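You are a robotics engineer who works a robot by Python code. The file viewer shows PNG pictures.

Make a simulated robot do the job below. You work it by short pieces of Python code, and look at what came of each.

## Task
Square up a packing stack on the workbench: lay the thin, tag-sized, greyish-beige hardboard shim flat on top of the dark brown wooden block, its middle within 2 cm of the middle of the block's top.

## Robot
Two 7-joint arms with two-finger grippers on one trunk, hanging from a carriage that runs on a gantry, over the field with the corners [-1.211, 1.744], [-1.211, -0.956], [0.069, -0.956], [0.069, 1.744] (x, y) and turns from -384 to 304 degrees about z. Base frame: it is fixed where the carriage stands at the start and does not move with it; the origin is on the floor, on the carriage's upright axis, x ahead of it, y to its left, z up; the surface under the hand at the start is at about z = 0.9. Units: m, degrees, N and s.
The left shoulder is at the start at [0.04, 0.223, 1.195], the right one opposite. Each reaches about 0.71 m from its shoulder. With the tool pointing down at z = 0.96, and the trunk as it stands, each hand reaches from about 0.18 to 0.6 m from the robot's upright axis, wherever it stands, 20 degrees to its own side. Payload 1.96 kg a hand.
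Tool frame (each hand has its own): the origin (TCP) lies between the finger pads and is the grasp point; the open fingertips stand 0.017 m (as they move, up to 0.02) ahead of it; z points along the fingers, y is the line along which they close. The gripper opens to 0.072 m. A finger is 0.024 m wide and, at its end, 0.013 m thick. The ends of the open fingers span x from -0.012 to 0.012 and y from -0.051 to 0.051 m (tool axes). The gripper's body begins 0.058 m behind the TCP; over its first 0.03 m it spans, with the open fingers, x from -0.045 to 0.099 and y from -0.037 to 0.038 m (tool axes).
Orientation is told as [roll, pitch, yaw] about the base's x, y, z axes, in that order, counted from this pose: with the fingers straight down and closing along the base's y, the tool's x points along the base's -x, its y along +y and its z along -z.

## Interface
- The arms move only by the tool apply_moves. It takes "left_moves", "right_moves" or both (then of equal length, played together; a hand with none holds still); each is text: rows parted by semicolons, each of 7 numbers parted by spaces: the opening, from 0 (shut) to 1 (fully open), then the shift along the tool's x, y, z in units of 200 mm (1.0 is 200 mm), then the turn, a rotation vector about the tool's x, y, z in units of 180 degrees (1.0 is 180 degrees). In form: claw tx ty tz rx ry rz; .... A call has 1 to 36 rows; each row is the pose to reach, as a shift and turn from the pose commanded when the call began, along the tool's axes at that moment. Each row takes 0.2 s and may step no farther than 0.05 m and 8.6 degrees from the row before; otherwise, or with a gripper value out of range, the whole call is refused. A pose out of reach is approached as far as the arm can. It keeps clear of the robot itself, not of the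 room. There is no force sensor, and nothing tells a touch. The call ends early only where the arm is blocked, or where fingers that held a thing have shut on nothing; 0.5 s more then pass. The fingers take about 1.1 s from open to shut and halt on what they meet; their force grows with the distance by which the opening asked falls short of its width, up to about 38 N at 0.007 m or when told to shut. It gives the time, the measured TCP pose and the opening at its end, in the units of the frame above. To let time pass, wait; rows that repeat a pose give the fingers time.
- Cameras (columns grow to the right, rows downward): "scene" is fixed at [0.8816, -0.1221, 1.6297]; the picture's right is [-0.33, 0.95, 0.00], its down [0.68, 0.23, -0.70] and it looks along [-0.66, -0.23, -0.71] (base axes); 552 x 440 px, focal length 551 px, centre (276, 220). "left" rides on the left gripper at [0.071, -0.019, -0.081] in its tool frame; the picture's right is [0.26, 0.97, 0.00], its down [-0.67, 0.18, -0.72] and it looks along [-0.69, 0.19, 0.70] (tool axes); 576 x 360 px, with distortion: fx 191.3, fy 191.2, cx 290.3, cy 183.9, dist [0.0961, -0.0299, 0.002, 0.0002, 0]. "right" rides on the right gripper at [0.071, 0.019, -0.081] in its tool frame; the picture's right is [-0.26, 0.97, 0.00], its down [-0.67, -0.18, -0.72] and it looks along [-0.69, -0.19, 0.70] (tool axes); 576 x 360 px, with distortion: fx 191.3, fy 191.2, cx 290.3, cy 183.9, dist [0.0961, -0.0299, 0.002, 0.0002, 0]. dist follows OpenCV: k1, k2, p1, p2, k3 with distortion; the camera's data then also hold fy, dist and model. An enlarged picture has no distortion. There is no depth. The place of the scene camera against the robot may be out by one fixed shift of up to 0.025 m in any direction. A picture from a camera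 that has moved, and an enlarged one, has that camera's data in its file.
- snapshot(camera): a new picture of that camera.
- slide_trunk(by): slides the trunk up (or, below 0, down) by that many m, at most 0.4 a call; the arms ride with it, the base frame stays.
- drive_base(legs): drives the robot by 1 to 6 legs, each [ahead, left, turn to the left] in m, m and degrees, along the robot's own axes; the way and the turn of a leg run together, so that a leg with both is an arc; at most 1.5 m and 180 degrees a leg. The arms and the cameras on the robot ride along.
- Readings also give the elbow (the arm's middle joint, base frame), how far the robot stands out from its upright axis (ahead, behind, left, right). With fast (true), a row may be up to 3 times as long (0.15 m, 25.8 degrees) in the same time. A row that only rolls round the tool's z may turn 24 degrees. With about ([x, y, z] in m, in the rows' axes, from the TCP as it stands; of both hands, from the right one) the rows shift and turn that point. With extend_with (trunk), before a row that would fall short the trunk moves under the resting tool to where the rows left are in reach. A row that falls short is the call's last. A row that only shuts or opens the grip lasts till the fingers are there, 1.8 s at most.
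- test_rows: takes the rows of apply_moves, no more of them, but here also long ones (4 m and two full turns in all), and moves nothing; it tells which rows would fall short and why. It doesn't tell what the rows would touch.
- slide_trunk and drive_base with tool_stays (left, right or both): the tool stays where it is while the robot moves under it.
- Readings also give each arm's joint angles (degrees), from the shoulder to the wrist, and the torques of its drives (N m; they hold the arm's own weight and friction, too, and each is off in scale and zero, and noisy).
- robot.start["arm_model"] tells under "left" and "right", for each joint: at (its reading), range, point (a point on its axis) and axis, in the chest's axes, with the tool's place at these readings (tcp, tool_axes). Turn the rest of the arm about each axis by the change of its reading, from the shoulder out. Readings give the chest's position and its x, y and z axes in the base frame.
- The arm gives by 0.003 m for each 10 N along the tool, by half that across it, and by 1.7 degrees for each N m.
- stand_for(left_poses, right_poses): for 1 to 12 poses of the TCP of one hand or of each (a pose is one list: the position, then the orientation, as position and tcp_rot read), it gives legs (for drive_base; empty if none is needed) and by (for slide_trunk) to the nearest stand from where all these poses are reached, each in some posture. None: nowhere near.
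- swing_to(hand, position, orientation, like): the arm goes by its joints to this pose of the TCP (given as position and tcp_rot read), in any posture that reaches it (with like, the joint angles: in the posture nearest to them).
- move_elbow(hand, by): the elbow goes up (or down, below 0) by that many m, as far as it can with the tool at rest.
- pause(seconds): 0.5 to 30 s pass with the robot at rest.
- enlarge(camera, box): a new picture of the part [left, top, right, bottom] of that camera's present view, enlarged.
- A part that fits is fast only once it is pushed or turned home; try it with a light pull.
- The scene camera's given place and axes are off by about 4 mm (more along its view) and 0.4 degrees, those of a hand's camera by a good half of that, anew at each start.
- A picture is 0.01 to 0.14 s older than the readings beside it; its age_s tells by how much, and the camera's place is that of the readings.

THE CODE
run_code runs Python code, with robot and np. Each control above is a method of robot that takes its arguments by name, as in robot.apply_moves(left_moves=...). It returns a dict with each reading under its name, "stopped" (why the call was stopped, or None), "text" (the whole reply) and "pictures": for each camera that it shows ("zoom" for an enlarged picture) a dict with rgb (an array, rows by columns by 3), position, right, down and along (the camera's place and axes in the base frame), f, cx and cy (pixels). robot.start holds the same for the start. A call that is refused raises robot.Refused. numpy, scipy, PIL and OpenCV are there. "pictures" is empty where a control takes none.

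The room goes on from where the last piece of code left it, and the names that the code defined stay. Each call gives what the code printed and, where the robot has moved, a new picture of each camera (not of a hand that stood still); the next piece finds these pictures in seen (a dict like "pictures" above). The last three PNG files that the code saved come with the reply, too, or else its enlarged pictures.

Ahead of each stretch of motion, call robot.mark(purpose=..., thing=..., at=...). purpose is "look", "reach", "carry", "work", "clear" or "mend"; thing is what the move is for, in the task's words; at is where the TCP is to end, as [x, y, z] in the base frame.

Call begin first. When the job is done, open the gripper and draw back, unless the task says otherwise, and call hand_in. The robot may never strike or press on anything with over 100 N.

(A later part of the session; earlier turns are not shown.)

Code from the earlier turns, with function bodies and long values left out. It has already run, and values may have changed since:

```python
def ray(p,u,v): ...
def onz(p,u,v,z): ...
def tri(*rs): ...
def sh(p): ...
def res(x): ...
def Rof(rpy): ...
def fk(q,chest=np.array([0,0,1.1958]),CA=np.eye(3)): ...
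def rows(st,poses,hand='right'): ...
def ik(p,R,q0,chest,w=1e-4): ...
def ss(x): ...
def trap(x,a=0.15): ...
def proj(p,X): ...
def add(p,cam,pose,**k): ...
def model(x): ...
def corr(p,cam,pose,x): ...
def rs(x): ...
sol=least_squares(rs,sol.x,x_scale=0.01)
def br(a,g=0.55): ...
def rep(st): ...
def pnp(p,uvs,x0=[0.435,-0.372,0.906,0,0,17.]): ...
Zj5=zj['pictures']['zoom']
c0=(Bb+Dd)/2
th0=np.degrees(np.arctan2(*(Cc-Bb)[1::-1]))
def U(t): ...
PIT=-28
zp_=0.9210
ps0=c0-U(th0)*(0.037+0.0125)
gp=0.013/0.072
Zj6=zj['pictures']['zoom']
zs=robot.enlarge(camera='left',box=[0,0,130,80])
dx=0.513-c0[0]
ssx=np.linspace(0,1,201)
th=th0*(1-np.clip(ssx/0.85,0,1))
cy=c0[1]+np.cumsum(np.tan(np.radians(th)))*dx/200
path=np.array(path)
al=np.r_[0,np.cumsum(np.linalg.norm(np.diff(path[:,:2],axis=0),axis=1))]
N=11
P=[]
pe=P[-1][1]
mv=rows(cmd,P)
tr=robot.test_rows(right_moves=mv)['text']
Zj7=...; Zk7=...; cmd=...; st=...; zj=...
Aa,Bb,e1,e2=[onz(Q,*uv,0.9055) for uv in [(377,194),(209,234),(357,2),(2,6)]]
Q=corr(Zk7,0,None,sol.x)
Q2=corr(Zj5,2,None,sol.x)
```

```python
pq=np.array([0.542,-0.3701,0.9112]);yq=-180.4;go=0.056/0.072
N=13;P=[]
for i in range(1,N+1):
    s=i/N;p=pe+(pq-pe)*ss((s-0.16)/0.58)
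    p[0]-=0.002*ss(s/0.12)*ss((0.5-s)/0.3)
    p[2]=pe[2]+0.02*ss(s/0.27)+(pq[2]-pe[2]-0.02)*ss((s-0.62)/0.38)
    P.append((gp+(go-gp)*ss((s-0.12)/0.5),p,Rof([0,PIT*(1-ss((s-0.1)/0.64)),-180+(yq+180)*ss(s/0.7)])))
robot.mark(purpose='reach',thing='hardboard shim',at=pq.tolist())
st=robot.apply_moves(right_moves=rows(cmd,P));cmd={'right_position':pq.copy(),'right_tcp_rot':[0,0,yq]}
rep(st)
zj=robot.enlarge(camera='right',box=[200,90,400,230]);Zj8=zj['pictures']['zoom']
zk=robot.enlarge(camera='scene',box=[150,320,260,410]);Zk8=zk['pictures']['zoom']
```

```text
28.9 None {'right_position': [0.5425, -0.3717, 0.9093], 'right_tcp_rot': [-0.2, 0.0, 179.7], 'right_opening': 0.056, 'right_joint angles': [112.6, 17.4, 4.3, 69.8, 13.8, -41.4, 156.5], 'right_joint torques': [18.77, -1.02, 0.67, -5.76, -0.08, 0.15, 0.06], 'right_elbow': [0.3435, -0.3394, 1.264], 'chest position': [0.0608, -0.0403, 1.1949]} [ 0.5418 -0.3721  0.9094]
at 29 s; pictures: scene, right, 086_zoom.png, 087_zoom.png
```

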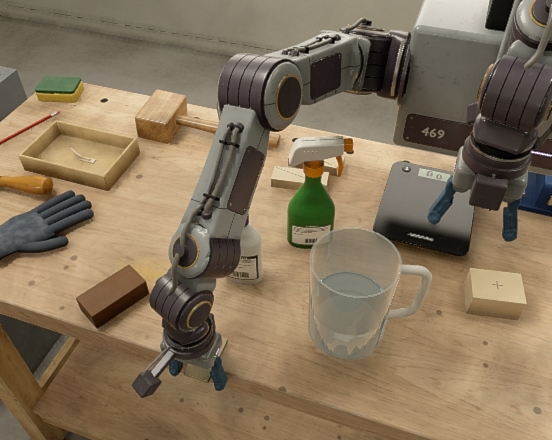

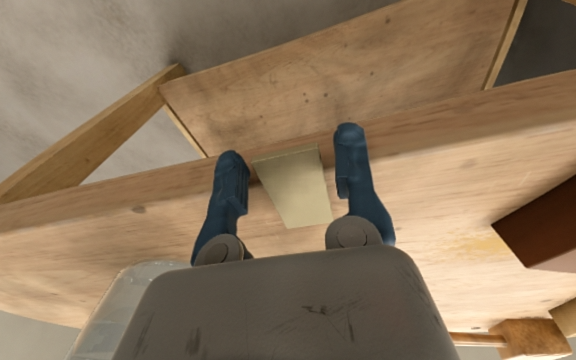

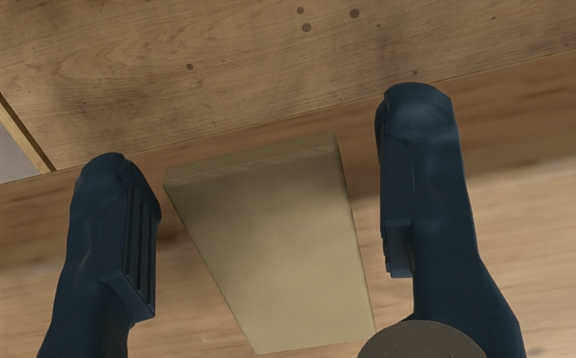

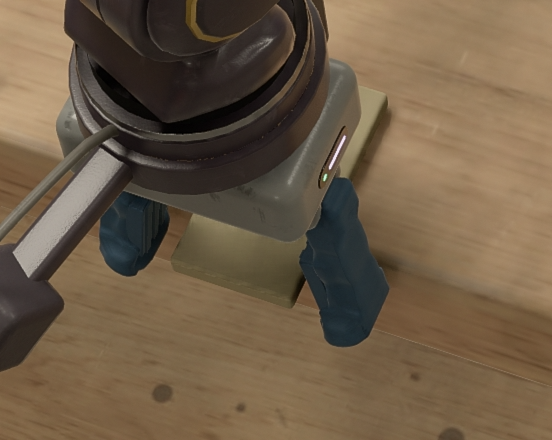

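```python
def intool(p,uvs,st):
    Rt=Rof(st['right_tcp_rot']);t={'position':np.array([0.0712,0.019,-0.0812]),'f':p['f'],'cx':p['cx'],'cy':p['cy']}
    for k in ('right','down','along'):t[k]=np.diag([1,-1,-1])@Rt.T@p[k]
    t['position']=np.diag([1,-1,-1])@t['position']
    return pnp(t,uvs,[-0.03,0,-0.004,0,0,0.])
uv8=[(376,336),(256,355),(163,184),(338,147)]
x8,e=intool(Zj8,uv8,st);print(x8,e,pnp(Zj8,uv8,[0.512,-0.371,0.905,0,0,0.]))
Rq=Rof([0,0,yq]);gh=0.034/0.072
if abs(x8[1])<0.004:
    st=robot.apply_moves(right_moves=rows(cmd,[(gh,pq,Rq)]))
    rep(st)
    zj=robot.enlarge(camera='right',box=[200,100,400,240]);Zj9=zj['pictures']['zoom']
    zk=robot.enlarge(camera='scene',box=[150,320,260,410])
```

```text
[-0.0298  0.0007 -0.0049 -0.0493  0.1785  0.0379] 0.891272244018694 (array([ 0.5127, -0.3722,  0.9043,  0.1507,  0.1783, -0.2614]), np.float64(0.8912684791164338))
29.6 None {'right_position': [0.5425, -0.3717, 0.9092], 'right_tcp_rot': [-0.2, 0.0, 179.7], 'right_opening': 0.0376, 'right_joint angles': [112.6, 17.4, 4.3, 69.8, 13.8, -41.3, 156.5], 'right_joint torques': [19.2, -2.06, 0.55, -5.61, -0.03, 0.12, 0.08], 'right_elbow': [0.3435, -0.3394, 1.264], 'chest position': [0.0608, -0.0403, 1.1949]} [ 0.5421 -0.3722  0.9094]
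at 30 s; pictures: scene, right, 090_zoom.png, 091_zoom.png
```

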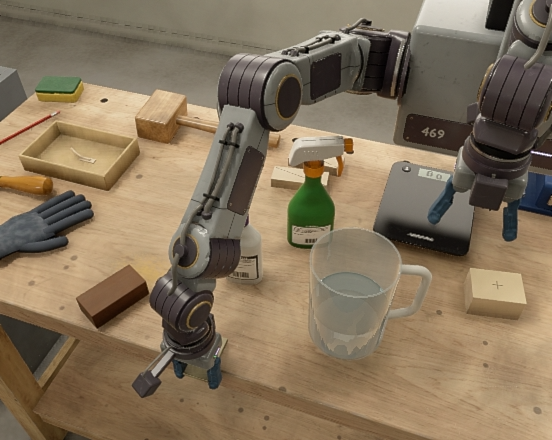

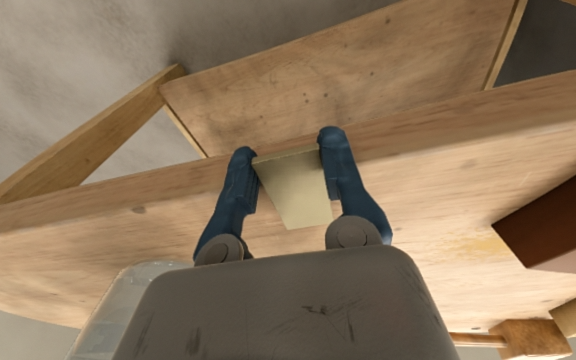

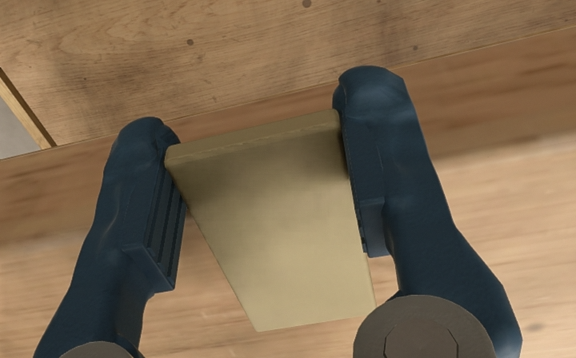

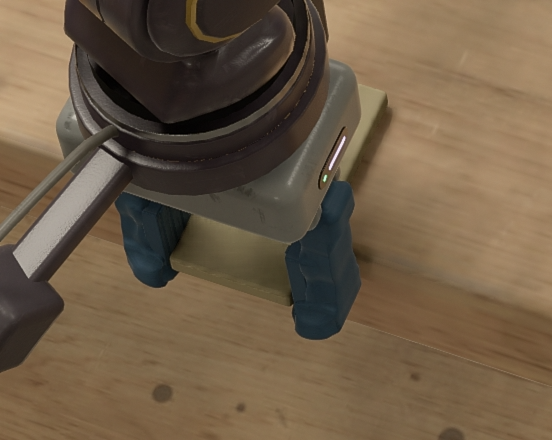

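```python
p1=np.array([0.524,-0.395,0.962]);y1=-184
robot.mark(purpose='carry',thing='hardboard shim',at=[0.494,-0.566,0.957])
N=8;P=[]
for i in range(1,N+1):
    s=i/N;a=ss((s-0.35)/0.65);p=pq+(p1-pq)*np.array([a,a,ss(s/0.9)])
    P.append((gh,p,Rof([0,0,yq+(y1-yq)*a])))
st=robot.apply_moves(right_moves=rows(cmd,P));cmd={'right_position':p1.copy(),'right_tcp_rot':[0,0,y1]}
rep(st)
zj=robot.enlarge(camera='right',box=[200,100,400,240]);Zj10=zj['pictures']['zoom']
zk=robot.enlarge(camera='scene',box=[60,240,260,400])
zt_=robot.enlarge(camera='right',box=[400,70,576,240]);Zt=zt_['pictures']['zoom']
```

```text
31.6 None {'right_position': [0.5242, -0.3962, 0.9623], 'right_tcp_rot': [0.0, 0.0, 176.2], 'right_opening': 0.0373, 'right_joint angles': [124.1, 20.7, 1.2, 78.1, 17.1, -43.0, 155.3], 'right_joint torques': [18.51, -2.84, 0.57, -5.77, 0.04, 0.0, 0.03], 'right_elbow': [0.3192, -0.3552, 1.3073], 'chest position': [0.0608, -0.0404, 1.1949]} [ 0.5237 -0.3981  0.9616]
at 32 s; pictures: scene, right, 094_zoom.png, 095_zoom.png, 096_zoom.png
```

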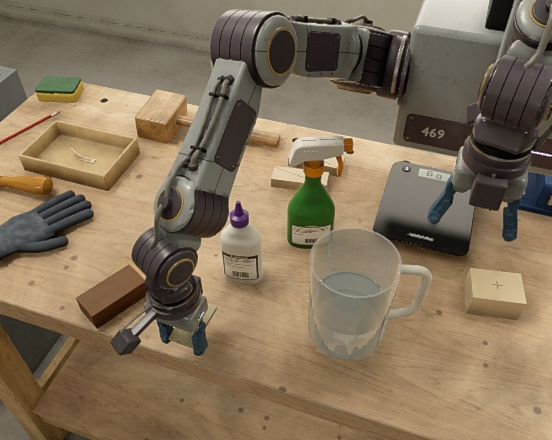

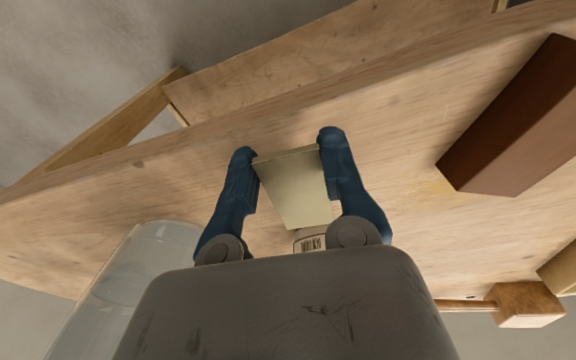

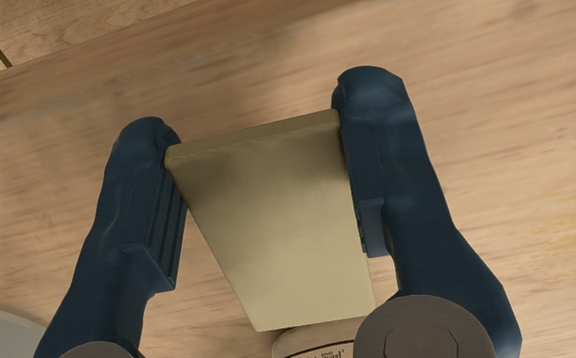

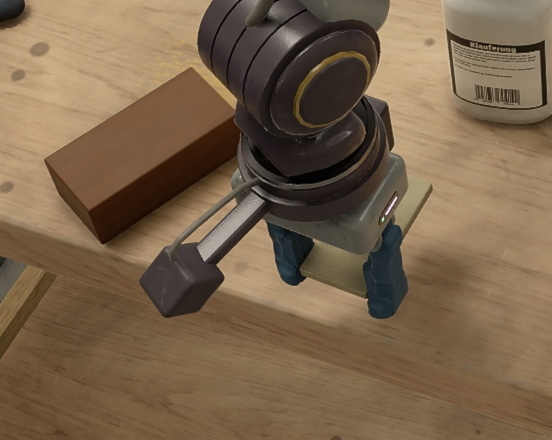

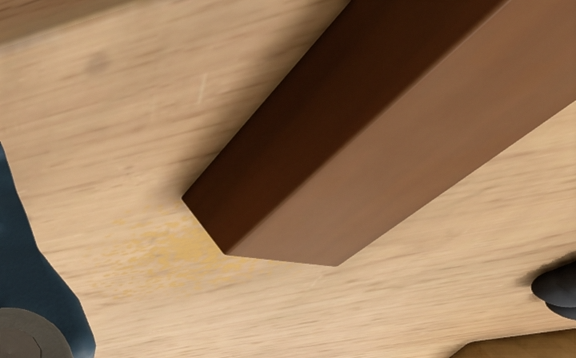

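```python
x10,e=intool(Zj10,[(377,313),(258,332),(165,160),(340,122)],st);print(x10,e)
Q=corr(Zt,2,None,sol.x);mm=model(sol.x)
print(onz(Q,225,254,0.9345),mm['b'],onz(Q,339,266,0.9345),mm['a'],onz(Q,181,197,0.9007))
y2=-207.1;PT=9.0;R2=Rof([0,PT,y2])
p2=np.array([0.4674,-0.5531+0.0008,0])-R2@np.array([x10[0],-x10[1],0.007]);p2[2]=0.9566
N=14;P=[]
for i in range(1,N+1):
    s=i/N;a=ss(s/0.76);p=p1+(p2-p1)*a
    p[2]=p1[2]+0.02*ss(s/0.3)+(p2[2]-p1[2]-0.02)*ss((s-0.56)/0.44)
    P.append((gh,p,Rof([0,PT*a,y1+(y2-y1)*a])))
mv=rows(cmd,P);tr=robot.test_rows(right_moves=mv)['text'];print(p2,tr)
if tr.startswith('every') and np.linalg.norm(onz(Q,225,254,0.9345)-mm['b'])<0.005:
    robot.mark(purpose='carry',thing='hardboard shim',at=p2.tolist())
    st=robot.apply_moves(right_moves=mv);cmd={'right_position':p2.copy(),'right_tcp_rot':[0,PT,y2]}
    rep(st)
    zj=robot.enlarge(camera='right',box=[200,100,400,240]);Zj11=zj['pictures']['zoom']
    zk=robot.enlarge(camera='scene',box=[60,250,170,340])
```

```text
[-0.0298  0.0008 -0.0047  0.3612  0.6602 -0.1611] 1.4618414038566812
[ 0.4356 -0.5083  0.9345] [ 0.4345 -0.509   0.9352] [ 0.4128 -0.5523  0.9345] [ 0.4123 -0.5523  0.9352] [ 0.4356 -0.5083  0.9007]
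[ 0.4923 -0.566   0.9566] every row is in reach
34.9 None {'right_position': [0.4936, -0.567, 0.9569], 'right_tcp_rot': [-0.3, 9.1, 153.1], 'right_opening': 0.0373, 'right_joint angles': [123.9, 40.7, -5.9, 66.5, 17.9, -39.1, 154.8], 'right_joint torques': [15.23, -6.93, 0.97, -6.44, -0.19, 0.29, 0.03], 'right_elbow': [0.2799, -0.4362, 1.2834], 'chest position': [0.0608, -0.0403, 1.1949]} [ 0.4924 -0.5681  0.9565]
at 35 s; pictures: scene, right, 100_zoom.png, 101_zoom.png
```

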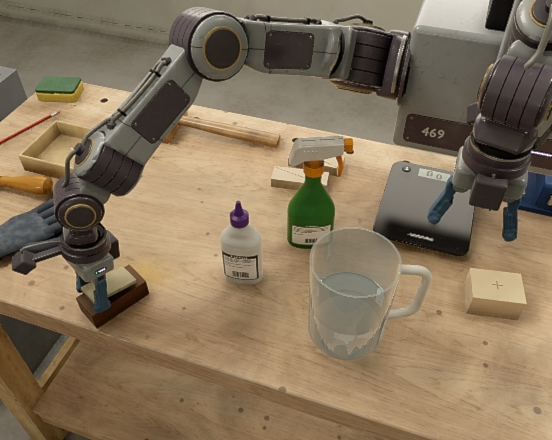

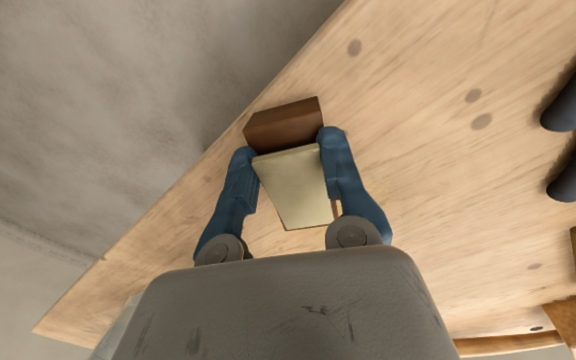

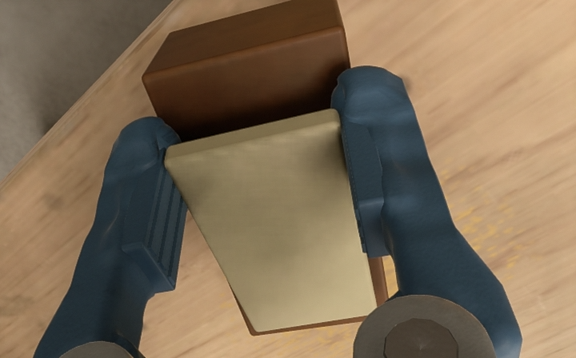

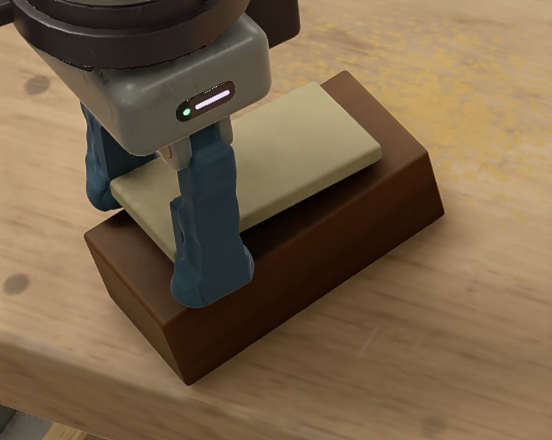

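```python
p3=p2+[-0.012,0.006,0.125]
robot.mark(purpose='clear',thing='hardboard shim',at=p3.tolist())
P=[(0.042/0.072,p2,R2),(0.056/0.072,p2,R2)]
N=8
for i in range(1,N+1):
    s=i/N;a=ss((s-0.2)/0.8)
    P.append((0.056/0.072+(1-0.056/0.072)*ss(s/0.6),p2+(p3-p2)*np.array([a,a,ss(s)]),Rof([0,PT*(1-a),y2])))
mv=rows(cmd,P);tr=robot.test_rows(right_moves=mv)['text'];print(tr)
if tr.startswith('every'):
    st=robot.apply_moves(right_moves=mv);cmd={'right_position':p3.copy(),'right_tcp_rot':[0,0,y2]}
    rep(st)
    zj=robot.enlarge(camera='right',box=[190,20,390,160]);Zj12=zj['pictures']['zoom']
    zk=robot.enlarge(camera='scene',box=[60,250,170,340]);Zk12=zk['pictures']['zoom']
```

```text
every row is in reach
38.0 None {'right_position': [0.4805, -0.5609, 1.0821], 'right_tcp_rot': [-0.3, 0.3, 153.1], 'right_opening': 0.0703, 'right_joint angles': [135.3, 31.9, -14.5, 59.5, 26.5, -65.8, 149.2], 'right_joint torques': [15.04, -9.65, 0.25, -7.25, -0.01, 0.0, 0.06], 'right_elbow': [0.273, -0.4043, 1.333], 'chest position': [0.0608, -0.0403, 1.1949]} [ 0.4804 -0.5617  1.081 ]
at 38 s; pictures: scene, right, 105_zoom.png, 106_zoom.png
```

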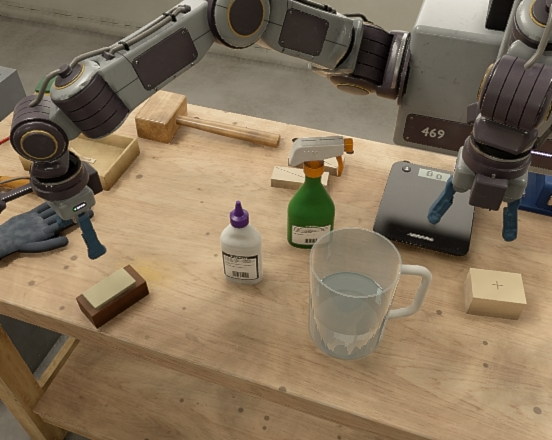

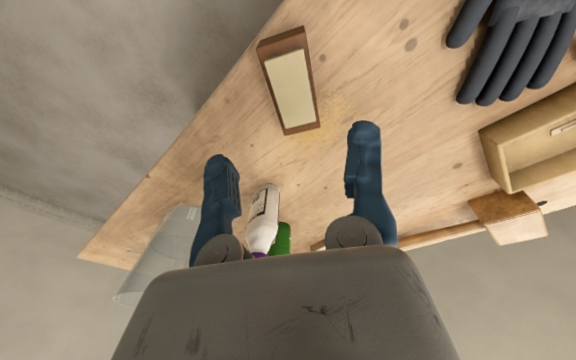

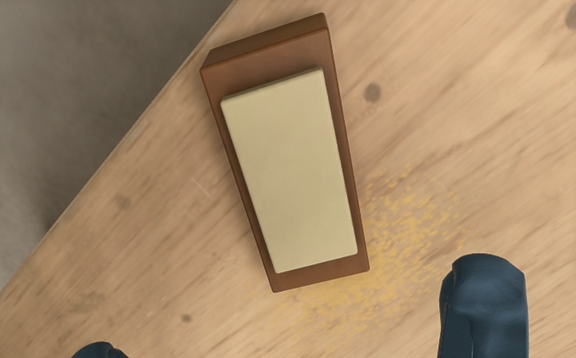

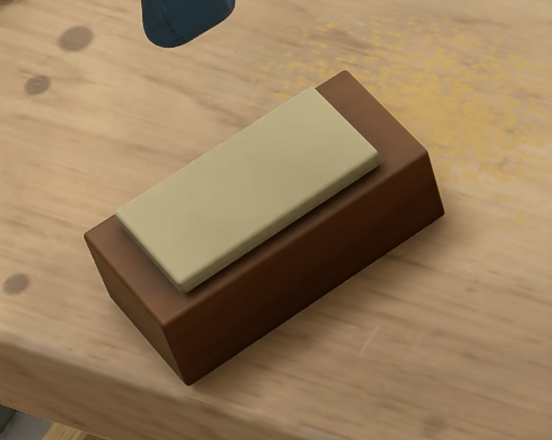

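```python
Q=corr(Zj12,2,None,sol.x)
a=np.mean([onz(Q,*uv,0.9395) for uv in [(220,102),(322,70),(357,253),(276,273)]],0);b=np.mean([onz(Q,*uv,0.9345) for uv in [(200,69),(327,28),(370,270),(273,293)]],0);print(a,b,a-b)
Q=corr(Zk12,0,None,sol.x)
a=np.mean([onz(Q,*uv,0.9404) for uv in [(114,212),(313,86),(380,154),(182,284)]],0);b=np.mean([onz(Q,*uv,0.9353) for uv in [(84,235),(346,69),(428,151),(163,326)]],0);print(a,b,a-b)
```

```text
[ 0.4688 -0.5552  0.9395] [ 0.468  -0.5545  0.9345] [ 0.0009 -0.0007  0.005 ]
[ 0.4678 -0.555   0.9404] [ 0.4674 -0.5531  0.9353] [ 0.0005 -0.0019  0.0051]
at 38 s; pictures: none, as the robot has not moved
```

Request:
hand_in()

```text
Handed in.
```

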